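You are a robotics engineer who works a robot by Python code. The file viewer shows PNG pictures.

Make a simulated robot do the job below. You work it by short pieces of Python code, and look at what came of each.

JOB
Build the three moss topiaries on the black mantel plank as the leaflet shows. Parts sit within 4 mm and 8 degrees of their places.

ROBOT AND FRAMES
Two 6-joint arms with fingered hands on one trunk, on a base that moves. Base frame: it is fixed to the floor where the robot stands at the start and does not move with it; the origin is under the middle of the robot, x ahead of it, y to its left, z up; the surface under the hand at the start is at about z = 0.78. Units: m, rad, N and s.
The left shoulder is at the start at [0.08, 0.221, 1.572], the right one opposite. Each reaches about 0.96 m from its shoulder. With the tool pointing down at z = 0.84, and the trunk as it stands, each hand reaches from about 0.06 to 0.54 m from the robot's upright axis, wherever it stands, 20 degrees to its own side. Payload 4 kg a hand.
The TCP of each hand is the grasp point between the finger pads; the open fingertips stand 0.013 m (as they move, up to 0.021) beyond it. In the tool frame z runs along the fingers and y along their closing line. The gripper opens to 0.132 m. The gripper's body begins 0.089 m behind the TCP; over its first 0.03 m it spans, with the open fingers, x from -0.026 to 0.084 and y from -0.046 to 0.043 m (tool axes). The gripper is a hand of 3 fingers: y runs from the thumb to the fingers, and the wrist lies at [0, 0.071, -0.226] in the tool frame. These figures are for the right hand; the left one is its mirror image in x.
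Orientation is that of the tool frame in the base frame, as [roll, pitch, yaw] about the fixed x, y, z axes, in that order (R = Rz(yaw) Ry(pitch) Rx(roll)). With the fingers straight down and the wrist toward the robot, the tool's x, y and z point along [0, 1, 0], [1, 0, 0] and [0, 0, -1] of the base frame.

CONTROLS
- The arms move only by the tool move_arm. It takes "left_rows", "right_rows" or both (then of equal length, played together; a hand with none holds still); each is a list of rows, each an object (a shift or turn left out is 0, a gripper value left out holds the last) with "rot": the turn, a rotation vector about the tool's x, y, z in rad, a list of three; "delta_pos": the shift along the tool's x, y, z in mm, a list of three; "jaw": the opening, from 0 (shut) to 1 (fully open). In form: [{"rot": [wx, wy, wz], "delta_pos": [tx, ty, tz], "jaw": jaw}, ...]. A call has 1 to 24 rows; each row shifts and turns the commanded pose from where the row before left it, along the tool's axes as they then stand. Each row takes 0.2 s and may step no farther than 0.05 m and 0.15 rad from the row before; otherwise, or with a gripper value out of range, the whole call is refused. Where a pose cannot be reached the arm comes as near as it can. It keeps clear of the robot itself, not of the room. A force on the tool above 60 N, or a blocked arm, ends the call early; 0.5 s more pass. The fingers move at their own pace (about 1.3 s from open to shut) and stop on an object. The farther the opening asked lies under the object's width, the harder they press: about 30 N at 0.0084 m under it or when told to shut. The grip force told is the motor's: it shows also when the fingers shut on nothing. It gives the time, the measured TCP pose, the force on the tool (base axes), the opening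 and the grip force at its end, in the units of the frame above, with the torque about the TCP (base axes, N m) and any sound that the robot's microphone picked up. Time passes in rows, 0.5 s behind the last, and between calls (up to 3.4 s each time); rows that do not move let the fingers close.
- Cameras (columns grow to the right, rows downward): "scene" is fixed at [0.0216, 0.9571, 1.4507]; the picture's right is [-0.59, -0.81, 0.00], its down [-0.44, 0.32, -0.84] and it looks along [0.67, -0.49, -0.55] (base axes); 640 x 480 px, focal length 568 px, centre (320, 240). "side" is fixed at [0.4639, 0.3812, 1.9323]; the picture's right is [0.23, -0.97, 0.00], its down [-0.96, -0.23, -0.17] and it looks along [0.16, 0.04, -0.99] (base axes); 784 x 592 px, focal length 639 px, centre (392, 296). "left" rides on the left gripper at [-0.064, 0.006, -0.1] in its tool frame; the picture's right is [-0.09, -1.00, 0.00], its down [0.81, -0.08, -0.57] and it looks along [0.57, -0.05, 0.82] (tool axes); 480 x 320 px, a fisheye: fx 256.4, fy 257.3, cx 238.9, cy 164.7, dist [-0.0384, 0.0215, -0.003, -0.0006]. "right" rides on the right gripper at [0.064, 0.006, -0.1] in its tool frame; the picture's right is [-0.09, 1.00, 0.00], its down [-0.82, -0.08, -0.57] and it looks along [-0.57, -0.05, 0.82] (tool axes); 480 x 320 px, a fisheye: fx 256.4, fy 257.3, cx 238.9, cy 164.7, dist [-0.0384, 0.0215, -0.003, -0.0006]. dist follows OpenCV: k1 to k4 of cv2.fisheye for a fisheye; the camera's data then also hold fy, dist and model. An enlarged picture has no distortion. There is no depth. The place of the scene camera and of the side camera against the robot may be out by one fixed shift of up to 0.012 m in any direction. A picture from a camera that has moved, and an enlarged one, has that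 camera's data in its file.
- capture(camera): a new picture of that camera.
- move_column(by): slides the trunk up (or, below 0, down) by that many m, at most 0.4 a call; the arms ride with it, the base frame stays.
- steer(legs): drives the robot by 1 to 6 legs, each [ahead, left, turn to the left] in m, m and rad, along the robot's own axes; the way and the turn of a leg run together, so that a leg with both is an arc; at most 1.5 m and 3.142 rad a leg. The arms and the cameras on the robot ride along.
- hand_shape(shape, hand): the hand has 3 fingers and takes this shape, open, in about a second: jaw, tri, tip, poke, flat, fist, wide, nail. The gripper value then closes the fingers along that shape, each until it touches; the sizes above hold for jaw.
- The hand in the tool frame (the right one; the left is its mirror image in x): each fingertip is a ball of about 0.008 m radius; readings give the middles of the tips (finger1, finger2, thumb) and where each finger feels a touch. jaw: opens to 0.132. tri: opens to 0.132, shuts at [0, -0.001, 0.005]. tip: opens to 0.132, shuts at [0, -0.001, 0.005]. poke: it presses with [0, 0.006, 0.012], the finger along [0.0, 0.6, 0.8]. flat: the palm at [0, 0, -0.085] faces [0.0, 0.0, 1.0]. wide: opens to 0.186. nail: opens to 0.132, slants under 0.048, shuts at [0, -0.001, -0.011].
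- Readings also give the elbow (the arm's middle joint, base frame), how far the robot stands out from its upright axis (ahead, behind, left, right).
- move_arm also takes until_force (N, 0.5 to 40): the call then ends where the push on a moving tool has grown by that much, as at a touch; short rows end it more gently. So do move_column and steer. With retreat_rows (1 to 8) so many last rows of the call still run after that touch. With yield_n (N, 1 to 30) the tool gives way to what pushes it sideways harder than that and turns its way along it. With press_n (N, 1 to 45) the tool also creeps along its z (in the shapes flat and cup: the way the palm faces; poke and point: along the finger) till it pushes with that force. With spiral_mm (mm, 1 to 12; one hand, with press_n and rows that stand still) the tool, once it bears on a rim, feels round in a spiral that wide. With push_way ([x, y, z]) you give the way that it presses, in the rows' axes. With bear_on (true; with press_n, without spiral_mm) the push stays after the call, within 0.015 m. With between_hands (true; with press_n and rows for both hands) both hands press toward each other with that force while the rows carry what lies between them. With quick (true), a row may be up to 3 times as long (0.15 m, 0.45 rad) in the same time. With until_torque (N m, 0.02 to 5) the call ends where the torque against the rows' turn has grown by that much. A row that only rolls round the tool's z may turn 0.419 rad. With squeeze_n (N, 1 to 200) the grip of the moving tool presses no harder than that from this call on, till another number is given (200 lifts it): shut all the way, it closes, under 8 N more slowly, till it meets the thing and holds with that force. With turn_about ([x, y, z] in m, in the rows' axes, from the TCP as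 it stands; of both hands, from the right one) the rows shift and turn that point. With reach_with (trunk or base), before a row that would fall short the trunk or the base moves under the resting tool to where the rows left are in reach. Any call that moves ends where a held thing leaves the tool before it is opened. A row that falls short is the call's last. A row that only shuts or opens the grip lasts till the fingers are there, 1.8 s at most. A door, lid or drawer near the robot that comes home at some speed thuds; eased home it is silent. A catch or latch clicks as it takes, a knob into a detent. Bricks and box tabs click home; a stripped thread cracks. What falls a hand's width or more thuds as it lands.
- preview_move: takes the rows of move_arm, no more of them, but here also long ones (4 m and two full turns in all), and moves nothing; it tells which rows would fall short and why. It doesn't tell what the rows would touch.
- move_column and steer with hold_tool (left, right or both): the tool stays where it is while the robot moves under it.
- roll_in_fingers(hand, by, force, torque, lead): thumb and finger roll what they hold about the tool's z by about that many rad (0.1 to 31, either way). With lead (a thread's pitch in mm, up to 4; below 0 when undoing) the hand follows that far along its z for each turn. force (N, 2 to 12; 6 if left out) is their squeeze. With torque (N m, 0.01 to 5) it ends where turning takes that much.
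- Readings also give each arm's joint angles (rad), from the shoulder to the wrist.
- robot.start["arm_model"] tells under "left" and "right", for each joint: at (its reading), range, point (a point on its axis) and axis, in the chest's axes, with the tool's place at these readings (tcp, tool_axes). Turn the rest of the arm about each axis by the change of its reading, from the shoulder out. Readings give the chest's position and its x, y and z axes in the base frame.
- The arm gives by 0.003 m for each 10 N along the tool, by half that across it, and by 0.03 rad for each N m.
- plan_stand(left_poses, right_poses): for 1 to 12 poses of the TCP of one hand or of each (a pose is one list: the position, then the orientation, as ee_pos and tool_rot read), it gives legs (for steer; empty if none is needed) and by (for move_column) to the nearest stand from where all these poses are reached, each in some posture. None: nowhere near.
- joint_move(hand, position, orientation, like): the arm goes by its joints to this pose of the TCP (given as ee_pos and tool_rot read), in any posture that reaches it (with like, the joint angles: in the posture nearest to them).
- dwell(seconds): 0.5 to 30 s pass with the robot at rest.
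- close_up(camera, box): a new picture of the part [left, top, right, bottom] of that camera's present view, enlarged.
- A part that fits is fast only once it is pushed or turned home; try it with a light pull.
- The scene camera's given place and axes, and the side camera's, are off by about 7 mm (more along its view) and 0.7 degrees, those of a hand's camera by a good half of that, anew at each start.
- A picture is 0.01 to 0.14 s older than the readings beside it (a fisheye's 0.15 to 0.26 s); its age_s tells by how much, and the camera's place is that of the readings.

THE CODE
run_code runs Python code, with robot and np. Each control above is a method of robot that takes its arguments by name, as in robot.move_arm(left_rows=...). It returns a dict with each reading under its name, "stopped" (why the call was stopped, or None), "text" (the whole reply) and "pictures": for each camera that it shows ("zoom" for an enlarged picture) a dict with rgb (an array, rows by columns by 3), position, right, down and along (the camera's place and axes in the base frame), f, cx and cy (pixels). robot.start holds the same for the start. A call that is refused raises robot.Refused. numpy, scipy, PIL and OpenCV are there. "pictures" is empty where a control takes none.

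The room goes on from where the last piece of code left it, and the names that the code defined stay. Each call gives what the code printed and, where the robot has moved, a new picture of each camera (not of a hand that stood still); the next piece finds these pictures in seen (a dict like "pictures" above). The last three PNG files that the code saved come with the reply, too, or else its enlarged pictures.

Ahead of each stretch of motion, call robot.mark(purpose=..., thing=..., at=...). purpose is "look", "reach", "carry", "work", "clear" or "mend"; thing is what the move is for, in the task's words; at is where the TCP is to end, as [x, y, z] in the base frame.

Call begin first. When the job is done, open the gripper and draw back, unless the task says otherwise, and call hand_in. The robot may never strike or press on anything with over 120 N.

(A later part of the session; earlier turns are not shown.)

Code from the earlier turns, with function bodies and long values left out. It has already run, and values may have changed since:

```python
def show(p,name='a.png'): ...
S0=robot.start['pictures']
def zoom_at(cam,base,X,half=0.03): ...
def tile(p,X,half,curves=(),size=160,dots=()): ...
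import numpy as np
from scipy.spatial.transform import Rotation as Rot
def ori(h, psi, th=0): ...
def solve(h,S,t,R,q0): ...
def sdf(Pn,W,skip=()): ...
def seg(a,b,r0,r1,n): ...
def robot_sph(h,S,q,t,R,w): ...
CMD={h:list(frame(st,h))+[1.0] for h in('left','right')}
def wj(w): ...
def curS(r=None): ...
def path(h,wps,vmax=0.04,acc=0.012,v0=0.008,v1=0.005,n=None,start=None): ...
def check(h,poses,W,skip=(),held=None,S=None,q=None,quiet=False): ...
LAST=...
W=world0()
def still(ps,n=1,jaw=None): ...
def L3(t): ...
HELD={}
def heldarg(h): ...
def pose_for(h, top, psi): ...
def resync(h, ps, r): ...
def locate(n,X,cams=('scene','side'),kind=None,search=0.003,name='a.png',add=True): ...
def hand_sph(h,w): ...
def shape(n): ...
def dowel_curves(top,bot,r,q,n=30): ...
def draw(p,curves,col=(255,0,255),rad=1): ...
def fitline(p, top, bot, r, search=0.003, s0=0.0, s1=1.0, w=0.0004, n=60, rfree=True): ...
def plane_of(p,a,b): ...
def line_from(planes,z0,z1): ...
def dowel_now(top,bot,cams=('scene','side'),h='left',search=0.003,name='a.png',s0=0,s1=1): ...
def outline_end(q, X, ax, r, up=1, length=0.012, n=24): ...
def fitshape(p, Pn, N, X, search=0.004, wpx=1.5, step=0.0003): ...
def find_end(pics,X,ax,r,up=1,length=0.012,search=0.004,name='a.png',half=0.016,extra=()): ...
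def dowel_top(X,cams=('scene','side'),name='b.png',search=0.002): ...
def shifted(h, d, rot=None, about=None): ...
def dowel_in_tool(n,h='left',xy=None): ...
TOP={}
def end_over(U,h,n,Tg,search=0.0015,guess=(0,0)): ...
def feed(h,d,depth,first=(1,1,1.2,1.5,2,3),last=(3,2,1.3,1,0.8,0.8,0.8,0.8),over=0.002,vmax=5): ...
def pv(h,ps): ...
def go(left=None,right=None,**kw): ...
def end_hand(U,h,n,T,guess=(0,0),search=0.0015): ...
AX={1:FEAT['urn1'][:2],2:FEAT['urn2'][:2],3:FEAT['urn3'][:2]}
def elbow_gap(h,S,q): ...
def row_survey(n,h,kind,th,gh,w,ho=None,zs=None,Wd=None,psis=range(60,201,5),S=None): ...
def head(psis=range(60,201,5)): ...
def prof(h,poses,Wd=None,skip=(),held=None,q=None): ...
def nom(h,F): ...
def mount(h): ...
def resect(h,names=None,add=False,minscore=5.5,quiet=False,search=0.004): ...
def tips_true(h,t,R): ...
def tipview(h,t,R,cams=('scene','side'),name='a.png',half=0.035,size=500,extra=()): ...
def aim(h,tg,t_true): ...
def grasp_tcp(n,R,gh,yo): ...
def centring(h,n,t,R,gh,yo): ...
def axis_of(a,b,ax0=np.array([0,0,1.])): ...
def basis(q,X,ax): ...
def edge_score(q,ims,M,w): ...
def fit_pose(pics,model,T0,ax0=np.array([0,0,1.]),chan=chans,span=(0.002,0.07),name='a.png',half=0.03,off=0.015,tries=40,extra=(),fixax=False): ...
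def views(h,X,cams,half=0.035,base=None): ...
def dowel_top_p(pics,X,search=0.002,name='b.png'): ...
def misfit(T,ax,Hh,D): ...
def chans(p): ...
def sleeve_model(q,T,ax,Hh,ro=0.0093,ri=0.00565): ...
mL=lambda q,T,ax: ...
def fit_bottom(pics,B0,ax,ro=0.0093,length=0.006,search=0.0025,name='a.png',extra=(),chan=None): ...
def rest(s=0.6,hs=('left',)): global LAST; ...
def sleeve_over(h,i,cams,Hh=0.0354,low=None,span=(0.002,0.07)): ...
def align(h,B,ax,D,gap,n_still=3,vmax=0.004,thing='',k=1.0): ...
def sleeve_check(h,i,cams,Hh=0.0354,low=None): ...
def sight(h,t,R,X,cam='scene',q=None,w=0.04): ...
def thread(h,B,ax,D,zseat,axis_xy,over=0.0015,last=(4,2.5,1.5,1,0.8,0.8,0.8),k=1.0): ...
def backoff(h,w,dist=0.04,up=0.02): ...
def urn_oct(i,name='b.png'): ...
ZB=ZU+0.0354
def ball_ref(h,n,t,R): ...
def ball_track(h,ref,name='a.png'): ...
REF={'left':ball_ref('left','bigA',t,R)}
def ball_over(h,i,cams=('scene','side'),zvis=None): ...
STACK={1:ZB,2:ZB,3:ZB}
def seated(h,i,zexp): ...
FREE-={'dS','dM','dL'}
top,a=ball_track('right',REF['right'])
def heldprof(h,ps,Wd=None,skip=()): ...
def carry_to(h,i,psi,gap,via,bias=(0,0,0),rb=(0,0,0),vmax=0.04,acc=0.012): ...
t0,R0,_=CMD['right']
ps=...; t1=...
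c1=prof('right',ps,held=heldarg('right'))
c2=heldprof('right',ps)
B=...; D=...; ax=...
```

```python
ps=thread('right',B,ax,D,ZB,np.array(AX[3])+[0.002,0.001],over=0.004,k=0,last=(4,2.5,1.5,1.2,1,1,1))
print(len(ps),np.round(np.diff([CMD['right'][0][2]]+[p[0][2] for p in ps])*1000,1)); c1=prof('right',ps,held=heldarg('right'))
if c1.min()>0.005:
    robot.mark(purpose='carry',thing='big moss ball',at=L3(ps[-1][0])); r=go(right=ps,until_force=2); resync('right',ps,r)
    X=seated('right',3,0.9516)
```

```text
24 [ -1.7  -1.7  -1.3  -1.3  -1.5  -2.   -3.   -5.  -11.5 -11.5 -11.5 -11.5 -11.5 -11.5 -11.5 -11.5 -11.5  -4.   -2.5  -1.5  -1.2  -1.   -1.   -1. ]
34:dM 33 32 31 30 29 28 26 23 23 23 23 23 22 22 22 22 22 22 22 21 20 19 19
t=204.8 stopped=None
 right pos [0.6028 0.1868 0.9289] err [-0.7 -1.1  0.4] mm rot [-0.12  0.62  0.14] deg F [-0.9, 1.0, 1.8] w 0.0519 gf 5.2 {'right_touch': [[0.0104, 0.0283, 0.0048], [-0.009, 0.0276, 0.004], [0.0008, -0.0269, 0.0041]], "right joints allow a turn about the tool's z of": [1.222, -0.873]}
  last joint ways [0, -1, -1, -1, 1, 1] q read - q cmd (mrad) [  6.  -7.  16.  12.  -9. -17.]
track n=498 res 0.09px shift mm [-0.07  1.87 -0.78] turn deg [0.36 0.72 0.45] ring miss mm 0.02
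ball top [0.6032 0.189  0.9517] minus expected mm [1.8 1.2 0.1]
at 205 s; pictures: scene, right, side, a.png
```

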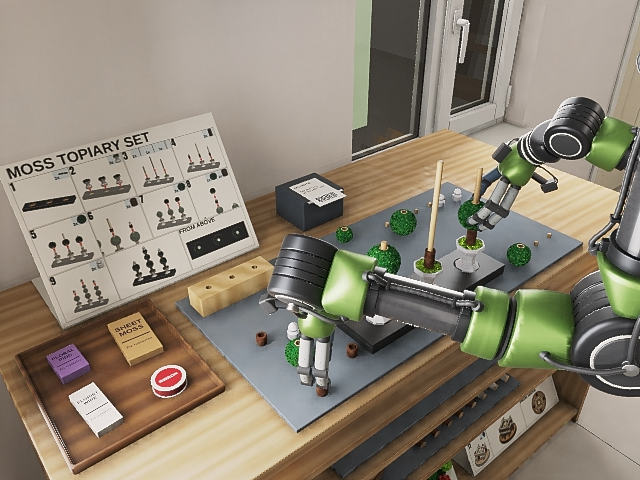

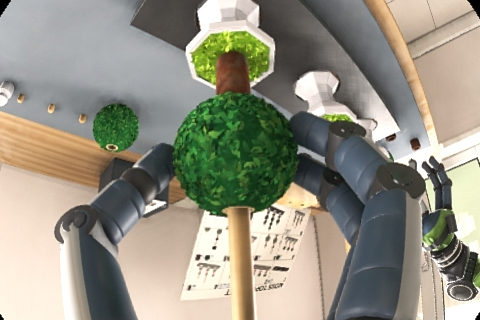

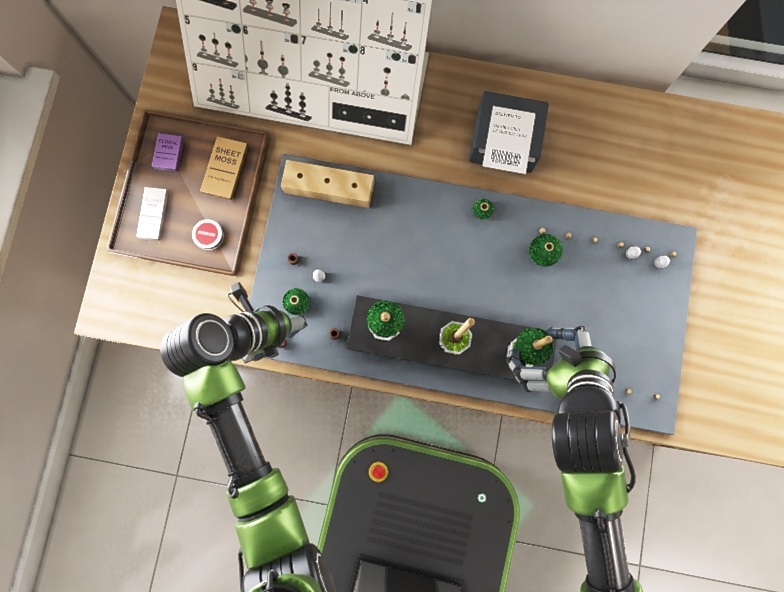

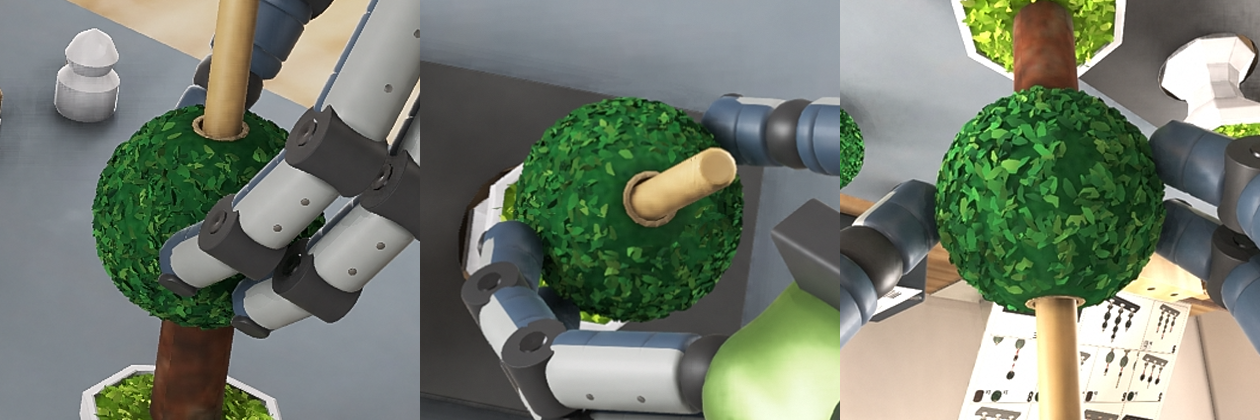

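```python
W['bigC']=np.r_[AX[3],ZB]; STACK[3]=0.9516
row_survey('bigB','right','pick',31,0.027,0.072); row_survey('bigB','right','put',31,0.027,0.072,2,ZB)
RgB=ori('right',162,31); gB=grasp_tcp('bigB',RgB,0.027,0.0005); hov=gB+[0,0,0.045]
op,wp=backoff('right',0.076,0.055,0.02)
ps=op+path('right',[wp,(np.r_[0.62,0.09,0.955],ori('right',150,31),None,0.05),(hov+[-0.02,-0.02,0.04],RgB,wj(0.074),0.04),(hov,RgB)],vmax=0.04,acc=0.012,start=op[0])
print(len(ps)); c1=prof('right',ps); check('right',ps,W); print(pv('right',ps))
prof('right',[(gB+[0,0,z],RgB,wj(0.074)) for z in(0.04,0.03,0.02,0.01,0)],skip=('bigB',))
show(np.zeros((8,8,3)))
```

```text
bigB  r pick  31   .   6   2  -6 -11 -18 -27 -34 -38 -36 -42 -42 -35 -25 -15 -10  -2   6   8  10  12  15  13  J7  J7  J7  J7   6   6
bigB  r put2  31  J6  J6  J6  J6  J6  J6  J6  J6  J6  J6  J6  J6  15  15  15  15  15  15  15  15  15  12   7  -2 -11 -17 -12  -3   7
13
7:bigC 7 13 21 20 22 17 26 44 57:bigB 40 29 21
right n=13 ikerr 0.0000 margin 0.34(J4@3) dq 0.27 clear 7mm bigC@0  q [-0.15  0.27  0.    1.32  0.1  -0.73 -2.53]
True
48:peg1 39 29 21 12:mat
at 205 s; pictures: scene, side, a.png
```

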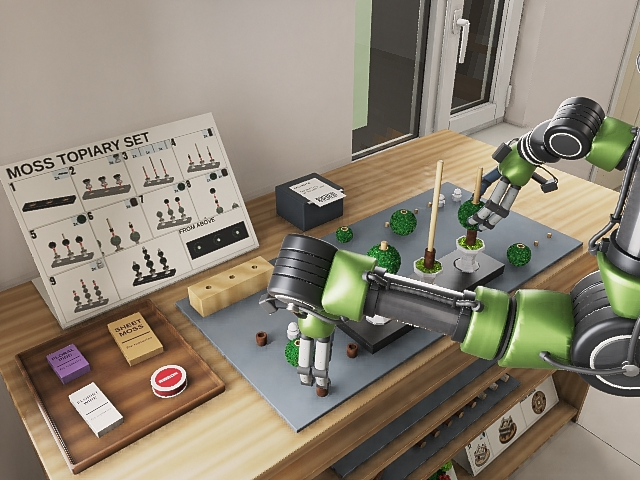

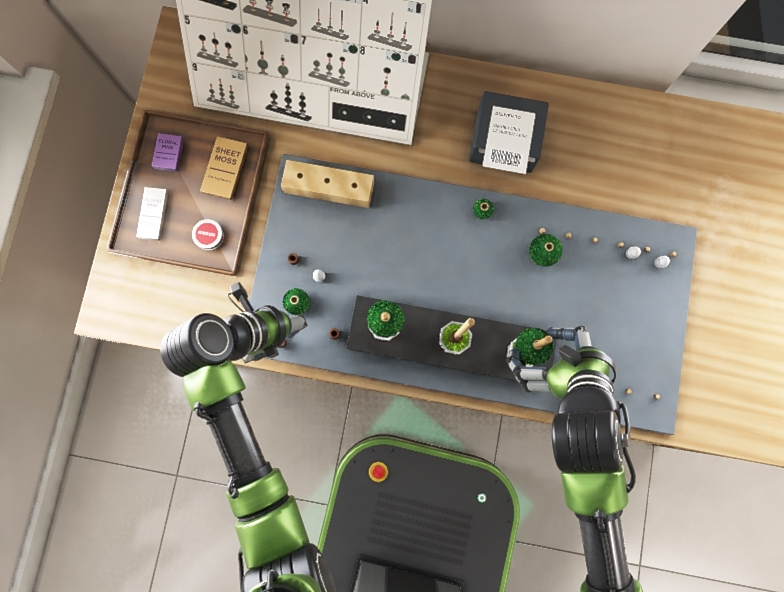

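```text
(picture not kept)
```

```python
ps=op+path('right',[wp,(np.r_[0.62,0.08,0.955],ori('right',150,31),None,0.05),(hov+[-0.02,-0.02,0.04],RgB,wj(0.074),0.04),(hov,RgB)],vmax=0.04,acc=0.012,start=op[0])
c1=prof('right',ps)
robot.mark(purpose='clear',thing='big moss ball on the right topiary',at=L3(ps[0][0])); r=go(right=ps[:1]); HELD.pop('right')
robot.mark(purpose='reach',thing='big moss ball',at=L3(hov)); r=go(right=still(ps[1:],3))
base,t,R=resect('right'); d=centring('right','bigB',t,R,0.027,0.0005)
TOP[3]=dowel_top(TOP[3]+[0.003,0.001,0],name='a.png',search=0.004)
```

```text
7:bigC 7 14 22 25 29 23 28 44 58:bigB 41 30 21
t=206.1 stopped=None
 right pos [0.6041 0.1867 0.9274] err [ 0.6 -1.2 -1.1] mm rot [-0.12  0.62  0.14] deg F [0.1, -0.5, -0.4] w 0.0746 gf 0.1 {'left_mean force': [0.02, 0.02, 0.05], 'right_mean force': [-0.09, -0.19, 0.8], "right joints allow a turn about the tool's z of": [1.222, -0.873]}
  last joint ways [0, 0, 0, 0, 0, 0] q read - q cmd (mrad) [  4. -10.  15.  10.  -7. -16.]
t=209.4 stopped=None
 right pos [0.7882 0.1792 0.862 ] err [-3.2  0.1 -2. ] mm rot [-0.2   0.51  0.14] deg F [0.4, 0.3, -0.8] w 0.0737 gf 0.0 {'left_mean force': [0.3, 0.19, -0.21], 'right_mean force': [-0.09, -0.15, 0.3], "right joints allow a turn about the tool's z of": [5.76, -0.175]}
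  last joint ways [-1, 1, -1, -1, 1, 1] q read - q cmd (mrad) [  1. -16.  28.   2. -16.  -4.]
right resect ['bigB', 'small'] cost 7.5 tcp [0.7899 0.1792 0.8615] vs read [ 1.7  0.  -0.5] vs cmd [-1.6  0.1 -2.6] [-0.16  0.44  0.05]
to go (across, along closing, up) mm [ -0.4  -1.8 -42.4]
dowel top [0.6034 0.1894 1.0219] miss [0.09 0.09]
at 209 s; pictures: scene, right, side, a.png
```

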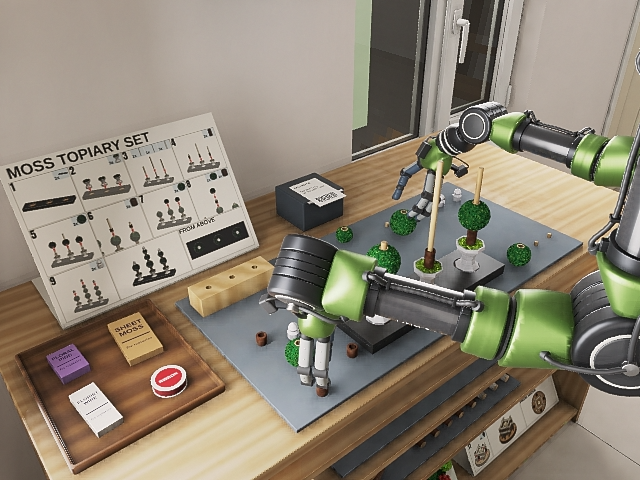

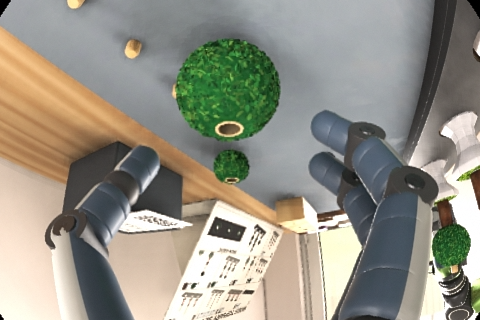

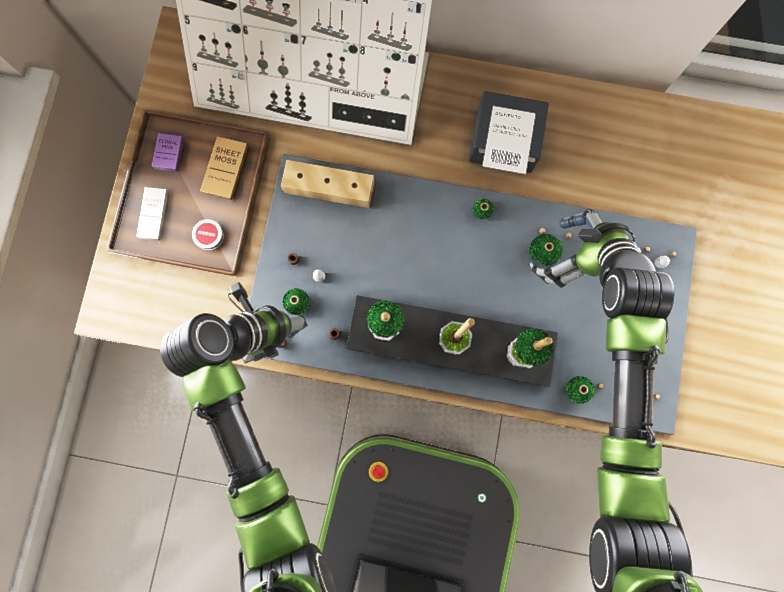

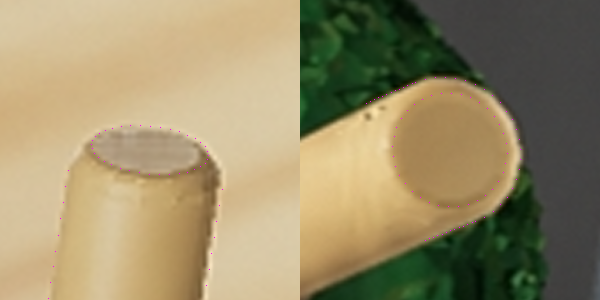

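```python
tg=aim('right',gB,t)+[0,0,-0.0008]
ps=path('right',[(tg,RgB)],vmax=0.014,acc=0.005,v0=0.005,v1=0.003); c1=prof('right',ps,skip=('bigB',))
robot.mark(purpose='reach',thing='big moss ball',at=L3(tg)); r=go(right=still(ps,3))
base,t,R=resect('right'); d=centring('right','bigB',t,R,0.027,0.0005)
REF['right']=ball_ref('right','bigB',t,R)
if np.linalg.norm(d)<0.0025:
    t0,R0,_=CMD['right']; r=go(right=[(t0,R0,0.0)],squeeze_n=5); FREE.discard('bigB')
    top,a=ball_track('right',REF['right']); HELD['right']=dict(n='bigB',top=top,ax=a,th=31); print(HELD['right'])
```

```text
47:peg1 37 25 18 14:mat
t=211.0 stopped=None
 right pos [0.7916 0.1792 0.8194] err [-1.4  0.1 -1.4] mm rot [-0.13  0.54  0.28] deg F [-0.7, 0.5, -0.1] w 0.0737 gf 0.0 {'left_mean force': [0.16, 0.46, 0.11], 'right_mean force': [-0.12, -0.22, 0.2], "right joints allow a turn about the tool's z of": [2.269, -0.175]}
  last joint ways [0, 1, -1, 1, 1, -1] q read - q cmd (mrad) [ -0.  -9.  19.   3. -15.  -7.]
right resect ['bigB'] cost 0.5 tcp [0.793  0.1793 0.8187] vs read [ 1.4  0.1 -0.7] vs cmd [-0.   0.2 -2.1] [-0.16  0.49  0.29]
to go (across, along closing, up) mm [0.6 1.4 0.4]
ring in tool [-0.0134  0.0021 -0.0192] from map [-0.0135  0.0021 -0.0191] score 8.1
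t=212.6 stopped=None
 right pos [0.7916 0.1792 0.8195] err [-1.4  0.1 -1.3] mm rot [-0.13  0.54  0.28] deg F [1.0, -0.5, -0.1] w 0.0517 gf 5.0 {'left_mean force': [0.07, 0.15, 0.01], 'right_mean force': [-0.02, 0.05, 0.07], 'right_touch': [[0.0106, 0.0281, 0.006], [-0.0087, 0.0281, 0.0054], [0.001, -0.0268, 0.0027]], "right joints allow a turn about the tool's z of": [2.269, -0.175]}
  last joint ways [0, 0, 0, 0, 0, 0] q read - q cmd (mrad) [ -0.  -9.  19.   3. -14.  -7.]
track n=500 res 0.03px shift mm [ 0.22 -0.21 -0.13] turn deg [ 0.53 -0.01 -0.05] ring miss mm 0.01
{'n': 'bigB', 'top': array([-0.0132,  0.0021, -0.0192]), 'ax': array([-0.5103,  0.0156, -0.8598]), 'th': 31}
at 213 s; pictures: scene, right, side, a.png
```

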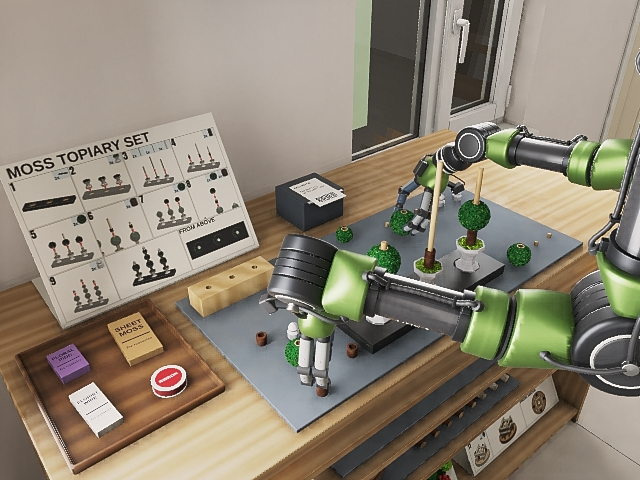

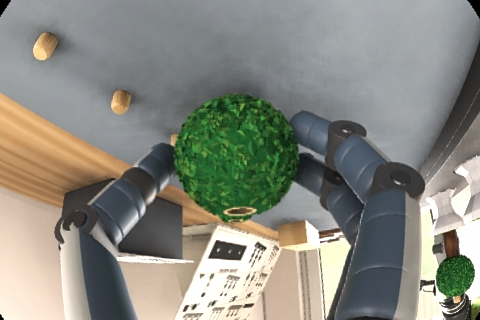

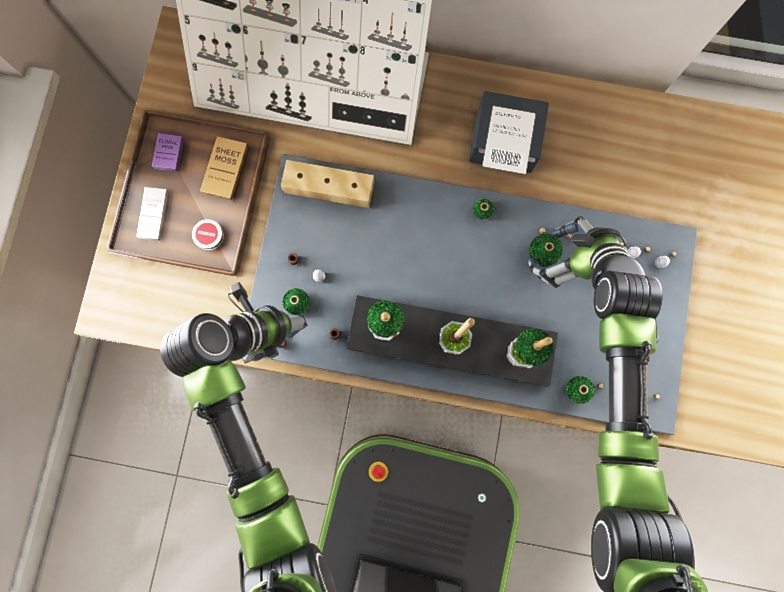

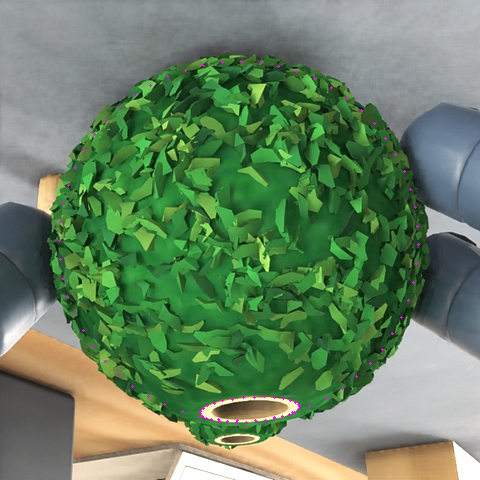

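```python
t0,R0,_=CMD['right']
for psi in(122,127,135,145):
    ps,t1,R1=carry_to('right',2,psi,0.008,[(t0+[0,0,0.08],R0,0.05),(lambda t:t+[0.065,-0.03,0.02],'end',0.05),(lambda t:t+[0,0,0.014],'end',0.01)],bias=(0.8,1.6,3),rb=(0.1,-0.5,0))
    print(psi,len(ps)); c1=prof('right',ps,held=heldarg('right')); c2=heldprof('right',ps); q=check('right',ps,W,held=heldarg('right'),skip=('bigB',))
    dn=[(t1-[0,0,z],R1,0.0) for z in np.linspace(0,0.183,8)]
    prof('right',dn,held=heldarg('right'),q=q,skip=('dL',)); prof('right',dn,held=heldarg('right'),q=q); check('right',dn,W,q=q)
show(np.zeros((8,8,3)))
```

```text
122 14
25:peg1 46 58:dM 64 74 66 65 57:dL 45 45 41 41 41 36
held 11:mat 33:peg0 64 100 102:bigC 96 94:dM 87 68:dL 55 39 23 15 7
right n=14 ikerr 0.0000 margin 0.06(J6@12) dq 0.17 clear 23mm dL@13 held 8mm dL@13 q [-0.85  0.19  0.    2.19 -0.88 -1.93 -1.6 ]
111:dM 94 77 62 47 41 41 25:slvL2
36:dL 23 23 23 23 23 13 13
right n=8 ikerr 0.0000 margin 0.08(J6@0) dq 0.06 clear -4mm dL@2  q [-0.85 -0.02  0.    1.86 -0.81 -1.56 -1.19]
127 14
25:peg1 46 58:dM 65 76 65 66 59:dL 46 44 40 41 41 35
held 11:mat 33:peg0 64 100 102:bigC 96 94:dM 87 68:dL 55 38 23 15 7
right n=14 ikerr 0.0000 margin 0.11(J6@12) dq 0.15 clear 23mm dL@13 held 8mm dL@13 q [-0.83  0.18  0.    2.22 -0.82 -1.88 -1.66]
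113:dM 95 79 63 48 42 42 25:slvL2
35:dL 23 23 23 23 23 13 13
right n=8 ikerr 0.0000 margin 0.13(J6@0) dq 0.06 clear -4mm dL@2  q [-0.83 -0.04  0.    1.88 -0.77 -1.49 -1.26]
135 14
25:peg1 46 59:dM 67 77:bigC 65:dM 64 63:dL 47 43 40 40 41 35
held 11:mat 33:peg0 64 100 102:bigC 96 94:dM 87 68:dL 55 38 23 15 7
right n=14 ikerr 0.0000 margin 0.19(J6@12) dq 0.14 clear 23mm dL@13 held 8mm dL@13 q [-0.79  0.15  0.    2.25 -0.71 -1.8  -1.76]
116:dM 99 82 66 52 46 41 25:slvL2
35:dL 23 22 22 22 22 12 12
right n=8 ikerr 0.0000 margin 0.21(J6@0) dq 0.06 clear -4mm dL@2  q [-0.79 -0.07  0.    1.91 -0.7  -1.37 -1.4 ]
145 14
25:peg1 46 60:dM 69 77:bigC 65:dM 62 65:dL 50 43 40 40 41 35
held 11:mat 33:peg0 64 100 102:bigC 96 94:dM 87 68:dL 55 38 23 15 7
right n=14 ikerr 0.0000 margin 0.27(J6@11) dq 0.14 clear 23mm dL@13 held 8mm dL@13 q [-0.72  0.13  0.    2.28 -0.56 -1.71 -1.89]
121:dM 104 88 72 59 50 34 24
35:dL 23 22 22 22 22 12 12
right n=8 ikerr 0.0000 margin 0.29(J4@0) dq 0.07 clear -3mm dL@2  q [-0.72 -0.09  0.    1.94 -0.59 -1.23 -1.59]
at 213 s; pictures: a.png
```

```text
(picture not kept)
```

```python
ps,t1,R1=carry_to('right',2,127,0.008,[(t0+[0,0,0.08],R0,0.05),(lambda t:t+[0.065,-0.03,0.02],'end',0.05),(lambda t:t+[0,0,0.014],'end',0.01)],bias=(0.8,1.6,2),rb=(0.1,-0.5,0))
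robot.mark(purpose='carry',thing='big moss ball',at=L3(t1)); r=go(right=still(ps,4))
TOP[2]=dowel_top_p([zoom_at('scene',S0['scene'],TOP[2],0.02)],TOP[2],name=None) if False else TOP[2]
X2,ax,B,D=ball_over('right',2)
```

```text
t=216.8 stopped=None
 right pos [0.5964 0.3068 1.1102] err [-0.3  0.5 -0.2] mm rot [0.08 0.46 0.08] deg F [0.8, -0.1, -0.3] w 0.0517 gf 4.9 {'left_mean force': [-0.04, -0.31, -0.13], 'right_mean force': [-0.15, 0.09, -0.28], 'right_touch': [[0.01, 0.0274, 0.0055], [-0.0086, 0.0273, 0.0054], [0.0011, -0.0272, 0.0026]], "right joints allow a turn about the tool's z of": [0.175, -1.396]}
  last joint ways [-1, -1, -1, 1, 1, 1] q read - q cmd (mrad) [-4. -4. 10.  1. -9. -2.]
track n=498 res 0.09px shift mm [ 0.11 -0.36 -0.15] turn deg [0.25 0.31 0.03] ring miss mm 0.02
right resect ['slvA', 'slvB', 'medA', 'small'] cost 0.3 tcp [0.5971 0.3072 1.1094] vs read [ 0.7  0.4 -0.8] vs cmd [ 0.4  0.9 -1.1] [0.01 0.39 0.08]
shaft offset in hand picture mm 0.2 0.15 score 10.5
  scene ring vs hand estimate [-0.04  1.25] score 3.8
  side ring vs hand estimate [0.02 0.1 ] score 9.3
top [0.5977 0.3093 1.1328] vs hand [ 0.04  0.06 -0.02]
bottom minus dowel top mm [1.35 2.46 9.  ] tilt [ 0.31 -0.15]
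at 217 s; pictures: scene, right, side, a.png
```

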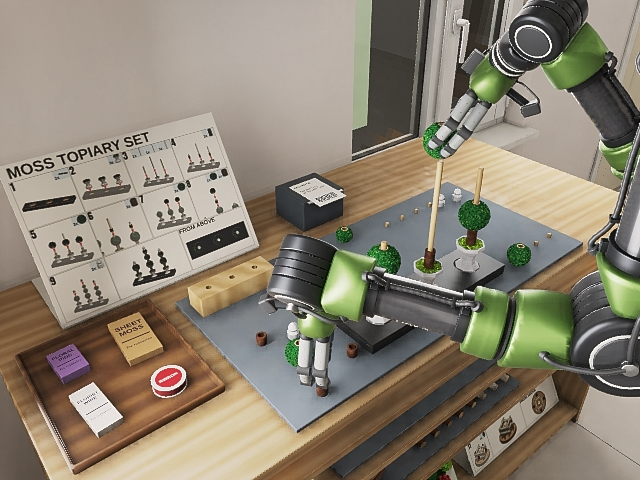

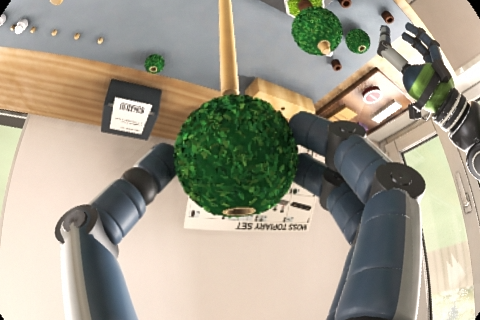

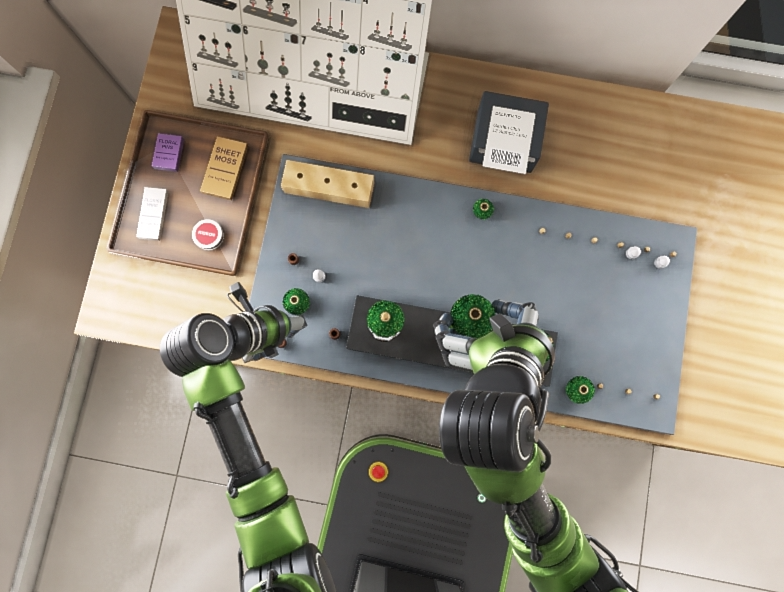

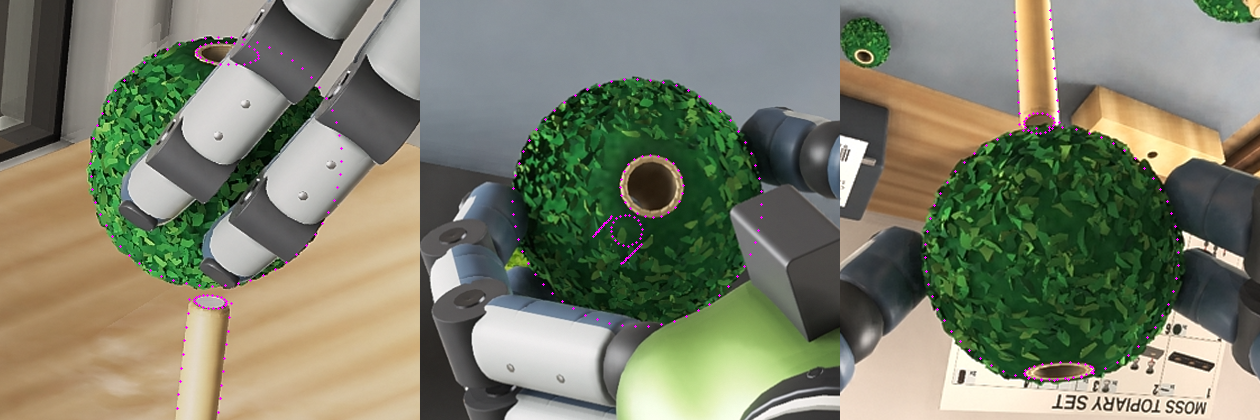

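```python
r=align('right',B,ax,D,0.003,thing='big moss ball',k=0)
X2,ax,B,D=ball_over('right',2)
```

```text
t=218.1 stopped=None
 right pos [0.5952 0.3026 1.1033] err [-0.2 -1.2 -1.2] mm rot [0.08 0.46 0.08] deg F [-0.3, -0.3, 0.0] w 0.0517 gf 5.2 {'left_mean force': [-0.15, 0.05, -0.07], 'right_mean force': [-0.23, 0.13, -0.09], 'right_touch': [[0.0081, 0.0279, 0.0047], [-0.0087, 0.0279, 0.0046], [0.0006, -0.0269, 0.0032]], "right joints allow a turn about the tool's z of": [0.175, -1.396]}
  last joint ways [0, -1, 0, 1, 1, 1] q read - q cmd (mrad) [ -5. -10.  19.  -2. -12.  -5.]
track n=497 res 0.09px shift mm [ 0.12 -0.37 -0.15] turn deg [0.26 0.31 0.04] ring miss mm 0.03
right resect ['slvA', 'slvB', 'slvC', 'medA', 'small'] cost 0.3 tcp [0.5959 0.303  1.1037] vs read [0.7 0.4 0.4] vs cmd [ 0.5 -0.8 -0.7] [0.06 0.33 0.08]
shaft offset in hand picture mm 0.35 0.29 score 10.5
  scene ring vs hand estimate [-0.72  1.81] score 3.9
  side ring vs hand estimate [-0.2   0.38] score 9.4
top [0.5965 0.3051 1.1271] vs hand [-0.07  0.19 -0.05]
bottom minus dowel top mm [ 0.15 -1.74  3.3 ] tilt [ 0.26 -0.19]
at 218 s; pictures: scene, right, side, a.png
```

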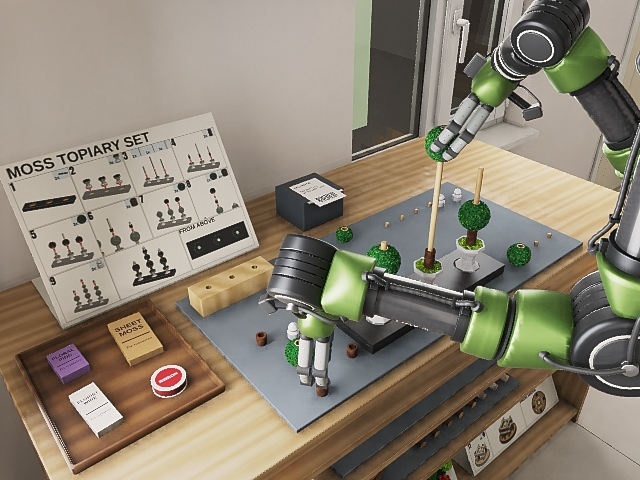

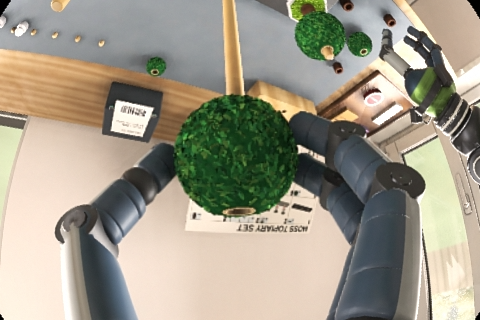

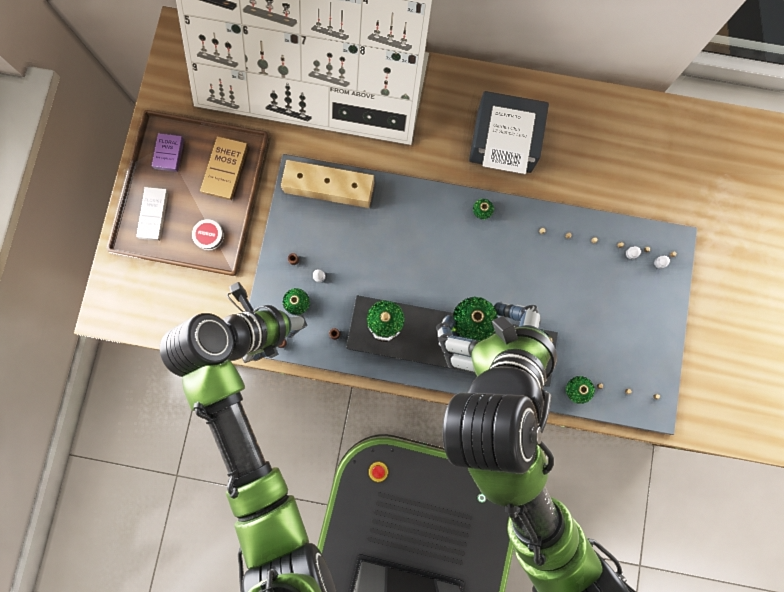

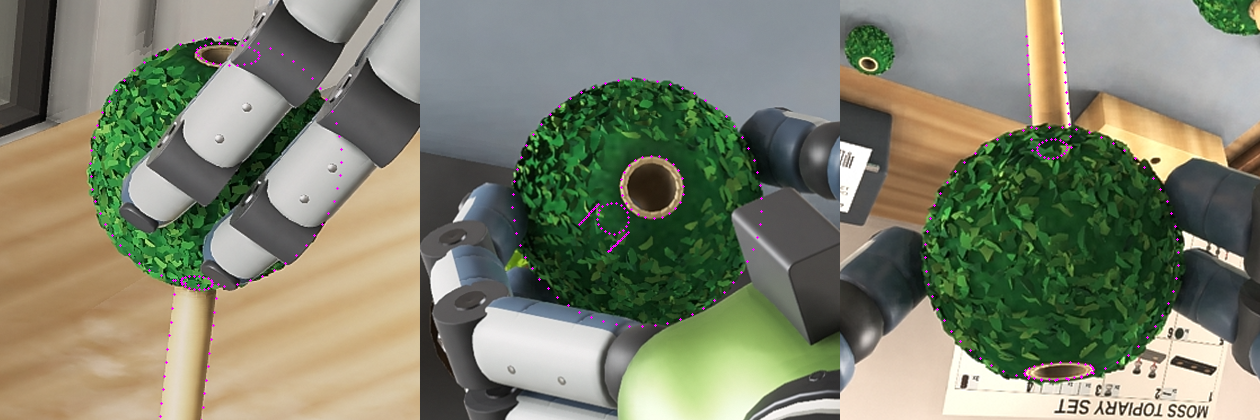

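```python
ps=thread('right',B,ax,D,ZB,np.array(AX[2])+[0.0012,0.0008],over=0.0015,k=0,last=(5,2.5,1.5,1.2,1,1))
print(len(ps),np.round(np.diff([CMD['right'][0][2]]+[p[0][2] for p in ps])*1000,1)); c1=prof('right',ps,held=heldarg('right'))
if c1.min()>0.005:
    robot.mark(purpose='carry',thing='big moss ball',at=L3(ps[-1][0])); r=go(right=ps,until_force=2); resync('right',ps,r)
    X=seated('right',2,0.9516)
```

```text
24 [ -1.8  -1.3  -1.3  -1.5  -2.   -3.   -5.  -13.5 -13.5 -13.5 -13.5 -13.5 -13.5 -13.5 -13.5 -13.5 -13.5 -13.5  -5.   -2.5  -1.5  -1.2  -1.   -1. ]
30:dL 30 29 28 27 26 24 23 23 23 23 23 23 23 23 15 13 13 13 13 13 13 13 13
t=227.0 stopped=None
 right pos [0.5957 0.3044 0.9292] err [-0.8 -1.9  1.7] mm rot [0.08 0.46 0.08] deg F [0.0, 0.5, 1.4] w 0.0517 gf 5.1 {'right_touch': [[0.0087, 0.0283, 0.0048], [-0.0097, 0.0282, 0.0051], [0.0, -0.0267, 0.0036]], "right joints allow a turn about the tool's z of": [1.047, -1.396]}
  last joint ways [0, -1, -1, 1, 1, 1] q read - q cmd (mrad) [ -6. -16.  26.   3. -10.  -4.]
track n=497 res 0.10px shift mm [ 0.12 -0.37 -0.18] turn deg [0.31 0.36 0.08] ring miss mm 0.02
ball top [0.5957 0.3066 0.9521] minus expected mm [-0.6 -0.4  0.5]
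at 227 s; pictures: scene, right, side, a.png
```

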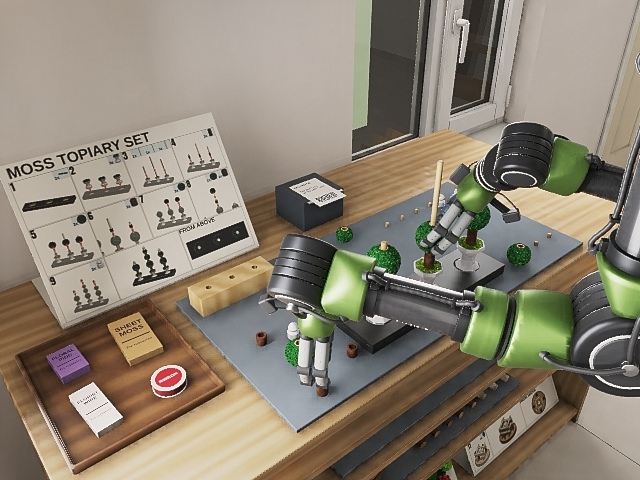

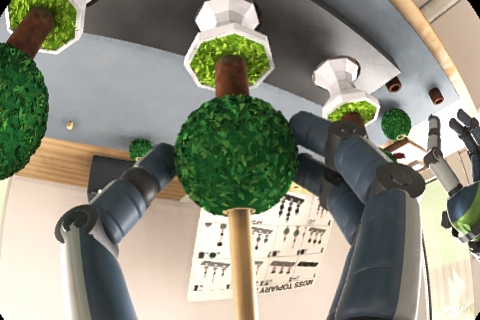

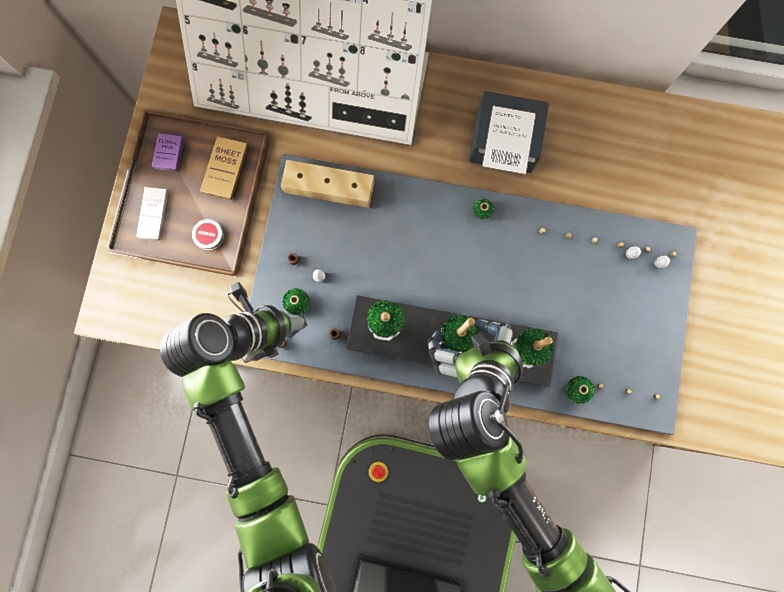

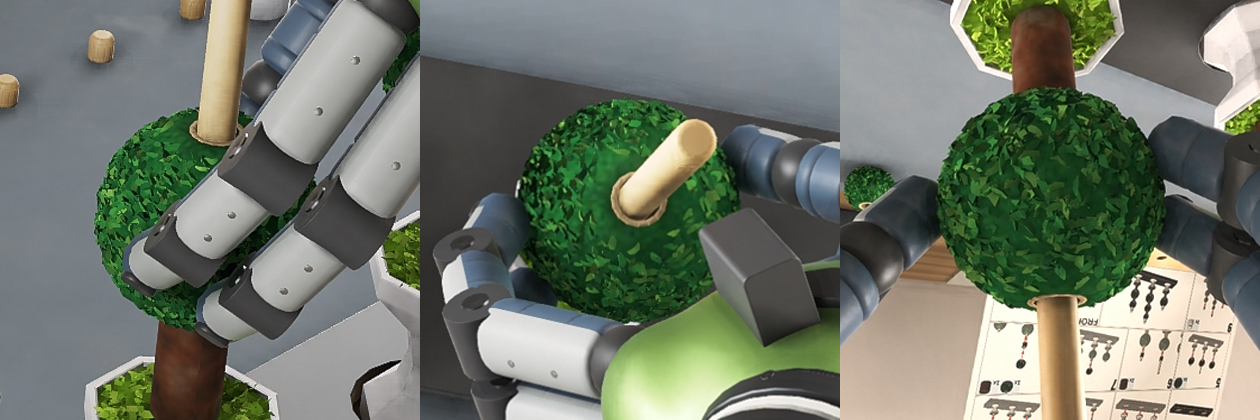

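```python
W['bigB']=np.r_[AX[2],ZB]; STACK[2]=0.9516
W7=dict(W); W7['slvB']=np.r_[AX[2],0.9516]; W7['slvC']=np.r_[AX[3],0.9516]
head()
for th in(0,15,28):
    row_survey('medB','right','pick',th,0.021,0.062); row_survey('medB','right','put',th,0.021,0.062,3,0.9698,Wd=W7)
def arms_gap(tl,Rl,wl,tr,Rr,wr,ql=None,qr=None):
    S=curS(); ql,e1=solve('left',S,tl,Rl,np.array(LAST['left_joint angles']) if ql is None else ql); qr,e2=solve('right',S,tr,Rr,np.array(LAST['right_joint angles']) if qr is None else qr)
    A=robot_sph('left',S,ql,tl,Rl,wl); Bq=robot_sph('right',S,qr,tr,Rr,wr)
    return (np.linalg.norm(A[:,None,:3]-Bq[None,:,:3],axis=2)-A[:,None,3]-Bq[None,:,3]).min(),e1,e2
for th,psi in((0,155),(0,165),(15,150),(15,160),(28,150),(28,160)):
    R=ori('right',psi,th); g=grasp_tcp('medB',R,0.021,0.0005)
    print(th,psi,[np.round(arms_gap(np.r_[AX[3],z],ori('left',120,0),0.032,g+[0,0,dz],R,0.062)[0]*1000) for z in(0.968,1.05) for dz in(0,0.045)],[round(sight('right',g+[0,0,0.045],R,X,cam='side',w=0.062)[0]*1000) for X in(TOP[3],TOP[2])])
show(np.zeros((8,8,3)))
```

```text
60  65  70  75  80  85  90  95 100 105 110 115 120 125 130 135 140 145 150 155 160 165 170 175 180 185 190 195 200
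medB  r pick   0  J6  J6  J6  J6  J6  J6 -12  -6   0   0   0   0   0   1   2   5   7  10  13  16  19  22  25  28  31  J7  J7  J7  32
medB  r put3   0  J6  J6  J6  J6  J6  J6  J6  J6  J6  J6  J6  J6  J6  J6  J6  J6  19  19  19  19  19  19  18  18  18  18  18  J7  J7
medB  r pick  15  J6  J6  J6   0   0   1   3   2   1   0   0   0   0   1   2   5   7  10  13  16  19  22  25  J7  J7  J7  36  36  33
medB  r put3  15  J6  J6  J6  J6  J6  J6  J6  J6  J6  J6  J6  J6  19  19  19  19  19  19  19  19  19  19  18  18  18  18  18  J7  J7
medB  r pick  28  J6  J6  -1  -1   0   0   3   2   1   0   0   0   0   1   2   5   7  10  13  16  19  J7  J7  J7  J7  33  36  36  33
medB  r put3  28  J6  J6  J6  J6  J6  J6  J6  J6  J6  19  19  19  19  19  19  19  19  19  19  19  19  19  18  18  18  18  18  J7  J7
0 155 [np.float64(37.0), np.float64(20.0), np.float64(50.0), np.float64(47.0)] [66, 147]
0 165 [np.float64(43.0), np.float64(28.0), np.float64(58.0), np.float64(58.0)] [76, 158]
15 150 [np.float64(78.0), np.float64(65.0), np.float64(97.0), np.float64(95.0)] [113, 198]
15 160 [np.float64(80.0), np.float64(71.0), np.float64(103.0), np.float64(97.0)] [116, 208]
28 150 [np.float64(115.0), np.float64(102.0), np.float64(141.0), np.float64(129.0)] [143, 244]
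28 160 [np.float64(114.0), np.float64(101.0), np.float64(142.0), np.float64(129.0)] [144, 255]
at 227 s; pictures: a.png
```

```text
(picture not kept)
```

```python
RmB=ori('right',150,22); gmB=grasp_tcp('medB',RmB,0.021,0.0005); hovm=gmB+[0,0,0.04]
op,wp=backoff('right',0.076,0.05,0.012)
ps=op+path('right',[wp,(np.r_[0.508,0.245,0.945],ori('right',132,31),None,0.04),(np.r_[0.505,0.14,0.93],ori('right',145,26),wj(0.066),0.05),(hovm+[-0.004,0.0,0.03],RmB,wj(0.064),0.025),(hovm,RmB)],vmax=0.036,acc=0.012,start=op[0])
print(len(ps)); c1=prof('right',ps); check('right',ps,W); print(pv('right',ps))
prof('right',[(gmB+[0,0,z],RmB,wj(0.064)) for z in(0.04,0.03,0.02,0.01,0)],skip=('medB',))
show(np.zeros((8,8,3)))
```

```text
13
8:bigB 7 14 14:bigC 21 23 31 45 61 54:medB 42 30 21
right n=13 ikerr 0.0000 margin 0.29(J4@7) dq 0.22 clear 8mm bigB@1  q [-0.05 -0.36  0.    2.   -0.14 -0.86 -2.38]
True
44:peg6 35 26 17:mat 7
at 227 s; pictures: scene, side, a.png
```

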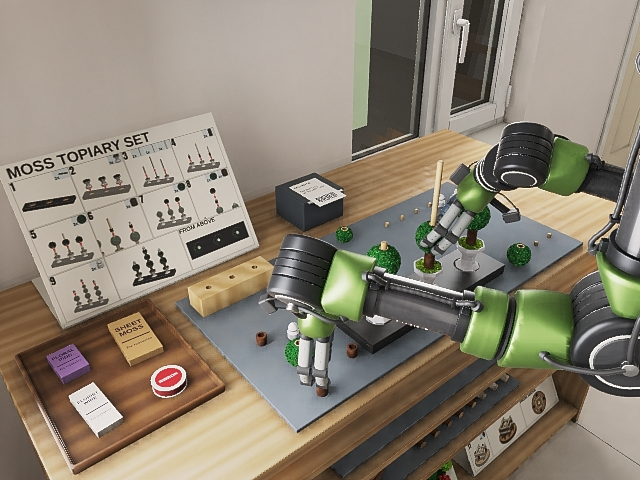

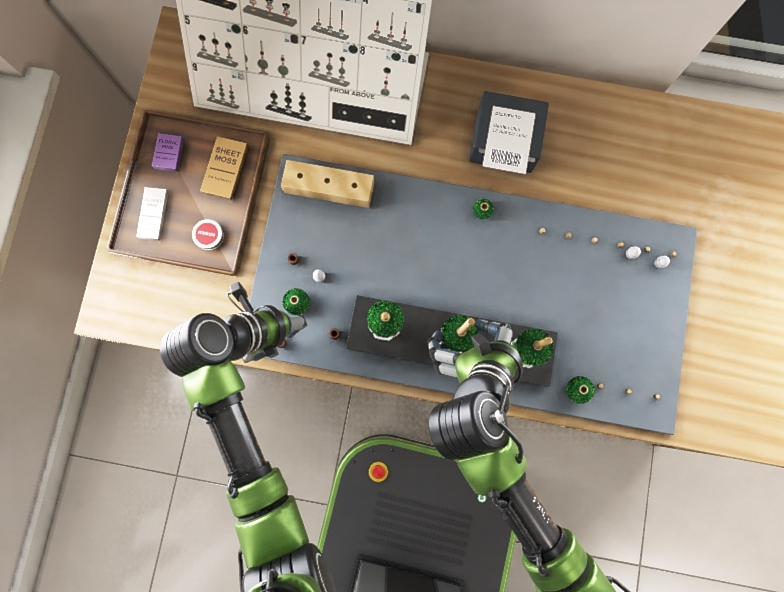

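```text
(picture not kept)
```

```python
ps=op+path('right',[wp,(np.r_[0.502,0.25,0.945],ori('right',132,31),wj(0.064),0.04),(np.r_[0.503,0.14,0.93],ori('right',145,26),None,0.05),(hovm+[-0.004,0.0,0.03],RmB,None,0.025),(hovm,RmB)],vmax=0.036,acc=0.012,start=op[0])
c1=prof('right',ps)
if c1.min()>0.006:
    robot.mark(purpose='clear',thing='big moss ball on the middle topiary',at=L3(ps[0][0])); r=go(right=ps[:1]); HELD.pop('right')
    robot.mark(purpose='reach',thing='medium moss ball',at=L3(hovm)); r=go(right=ps[1:])
    for i in(2,3): TOP[i]=dowel_top(TOP[i],name=None,search=0.004)
    base,t,R=resect('left'); d=centring('left','slvB',t,R,0.0115,0.0016)
    show(np.hstack([tile(p,np.r_[AX[2],0.92],0.2,[],600) for p in views('left',np.r_[AX[2],0.92],('scene','side'),0.2)]),'a.png')
```

```text
8:bigB 7 15:bigC 19 32 30 34 45 60 54:medB 43 30 21
t=228.2 stopped=None
 right pos [0.5947 0.3043 0.9268] err [-1.8 -2.  -0.7] mm rot [0.08 0.46 0.08] deg F [0.4, -0.3, -0.1] w 0.0752 gf 0.1 {'left_mean force': [0.2, -0.09, 0.14], 'right_mean force': [-0.04, 0.08, 0.95], "right joints allow a turn about the tool's z of": [1.047, -1.396]}
  last joint ways [0, 0, 0, 0, 0, 0] q read - q cmd (mrad) [ -6. -17.  25.   3.  -9.  -3.]
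t=231.6 stopped=None
 right pos [0.5644 0.0721 0.8532] err [ 0.5 -0.1  0. ] mm rot [0.1  0.29 0.09] deg F [0.2, 0.9, 0.0] w 0.0651 gf 0.1 {"right joints allow a turn about the tool's z of": [1.745, -0.349]}
  last joint ways [1, 1, -1, 1, 1, -1] q read - q cmd (mrad) [ 10.  -9.  11.  10.  -2. -14.]
dowel top [0.5961 0.3069 1.0698] miss [0.16 0.16]
dowel top [0.6034 0.1893 1.0219] miss [0.09 0.09]
left resect ['slvB', 'slvC', 'medA'] cost 1.1 tcp [0.5241 0.6016 0.8427] vs read [-0.1 -0.2 -0.3] vs cmd [ 0.4  1.4 -1.6] [-0.7   0.02  0.17]
to go (across, along closing, up) mm [  1.1  -0.4 -38.4]
at 232 s; pictures: scene, right, side, a.png
```

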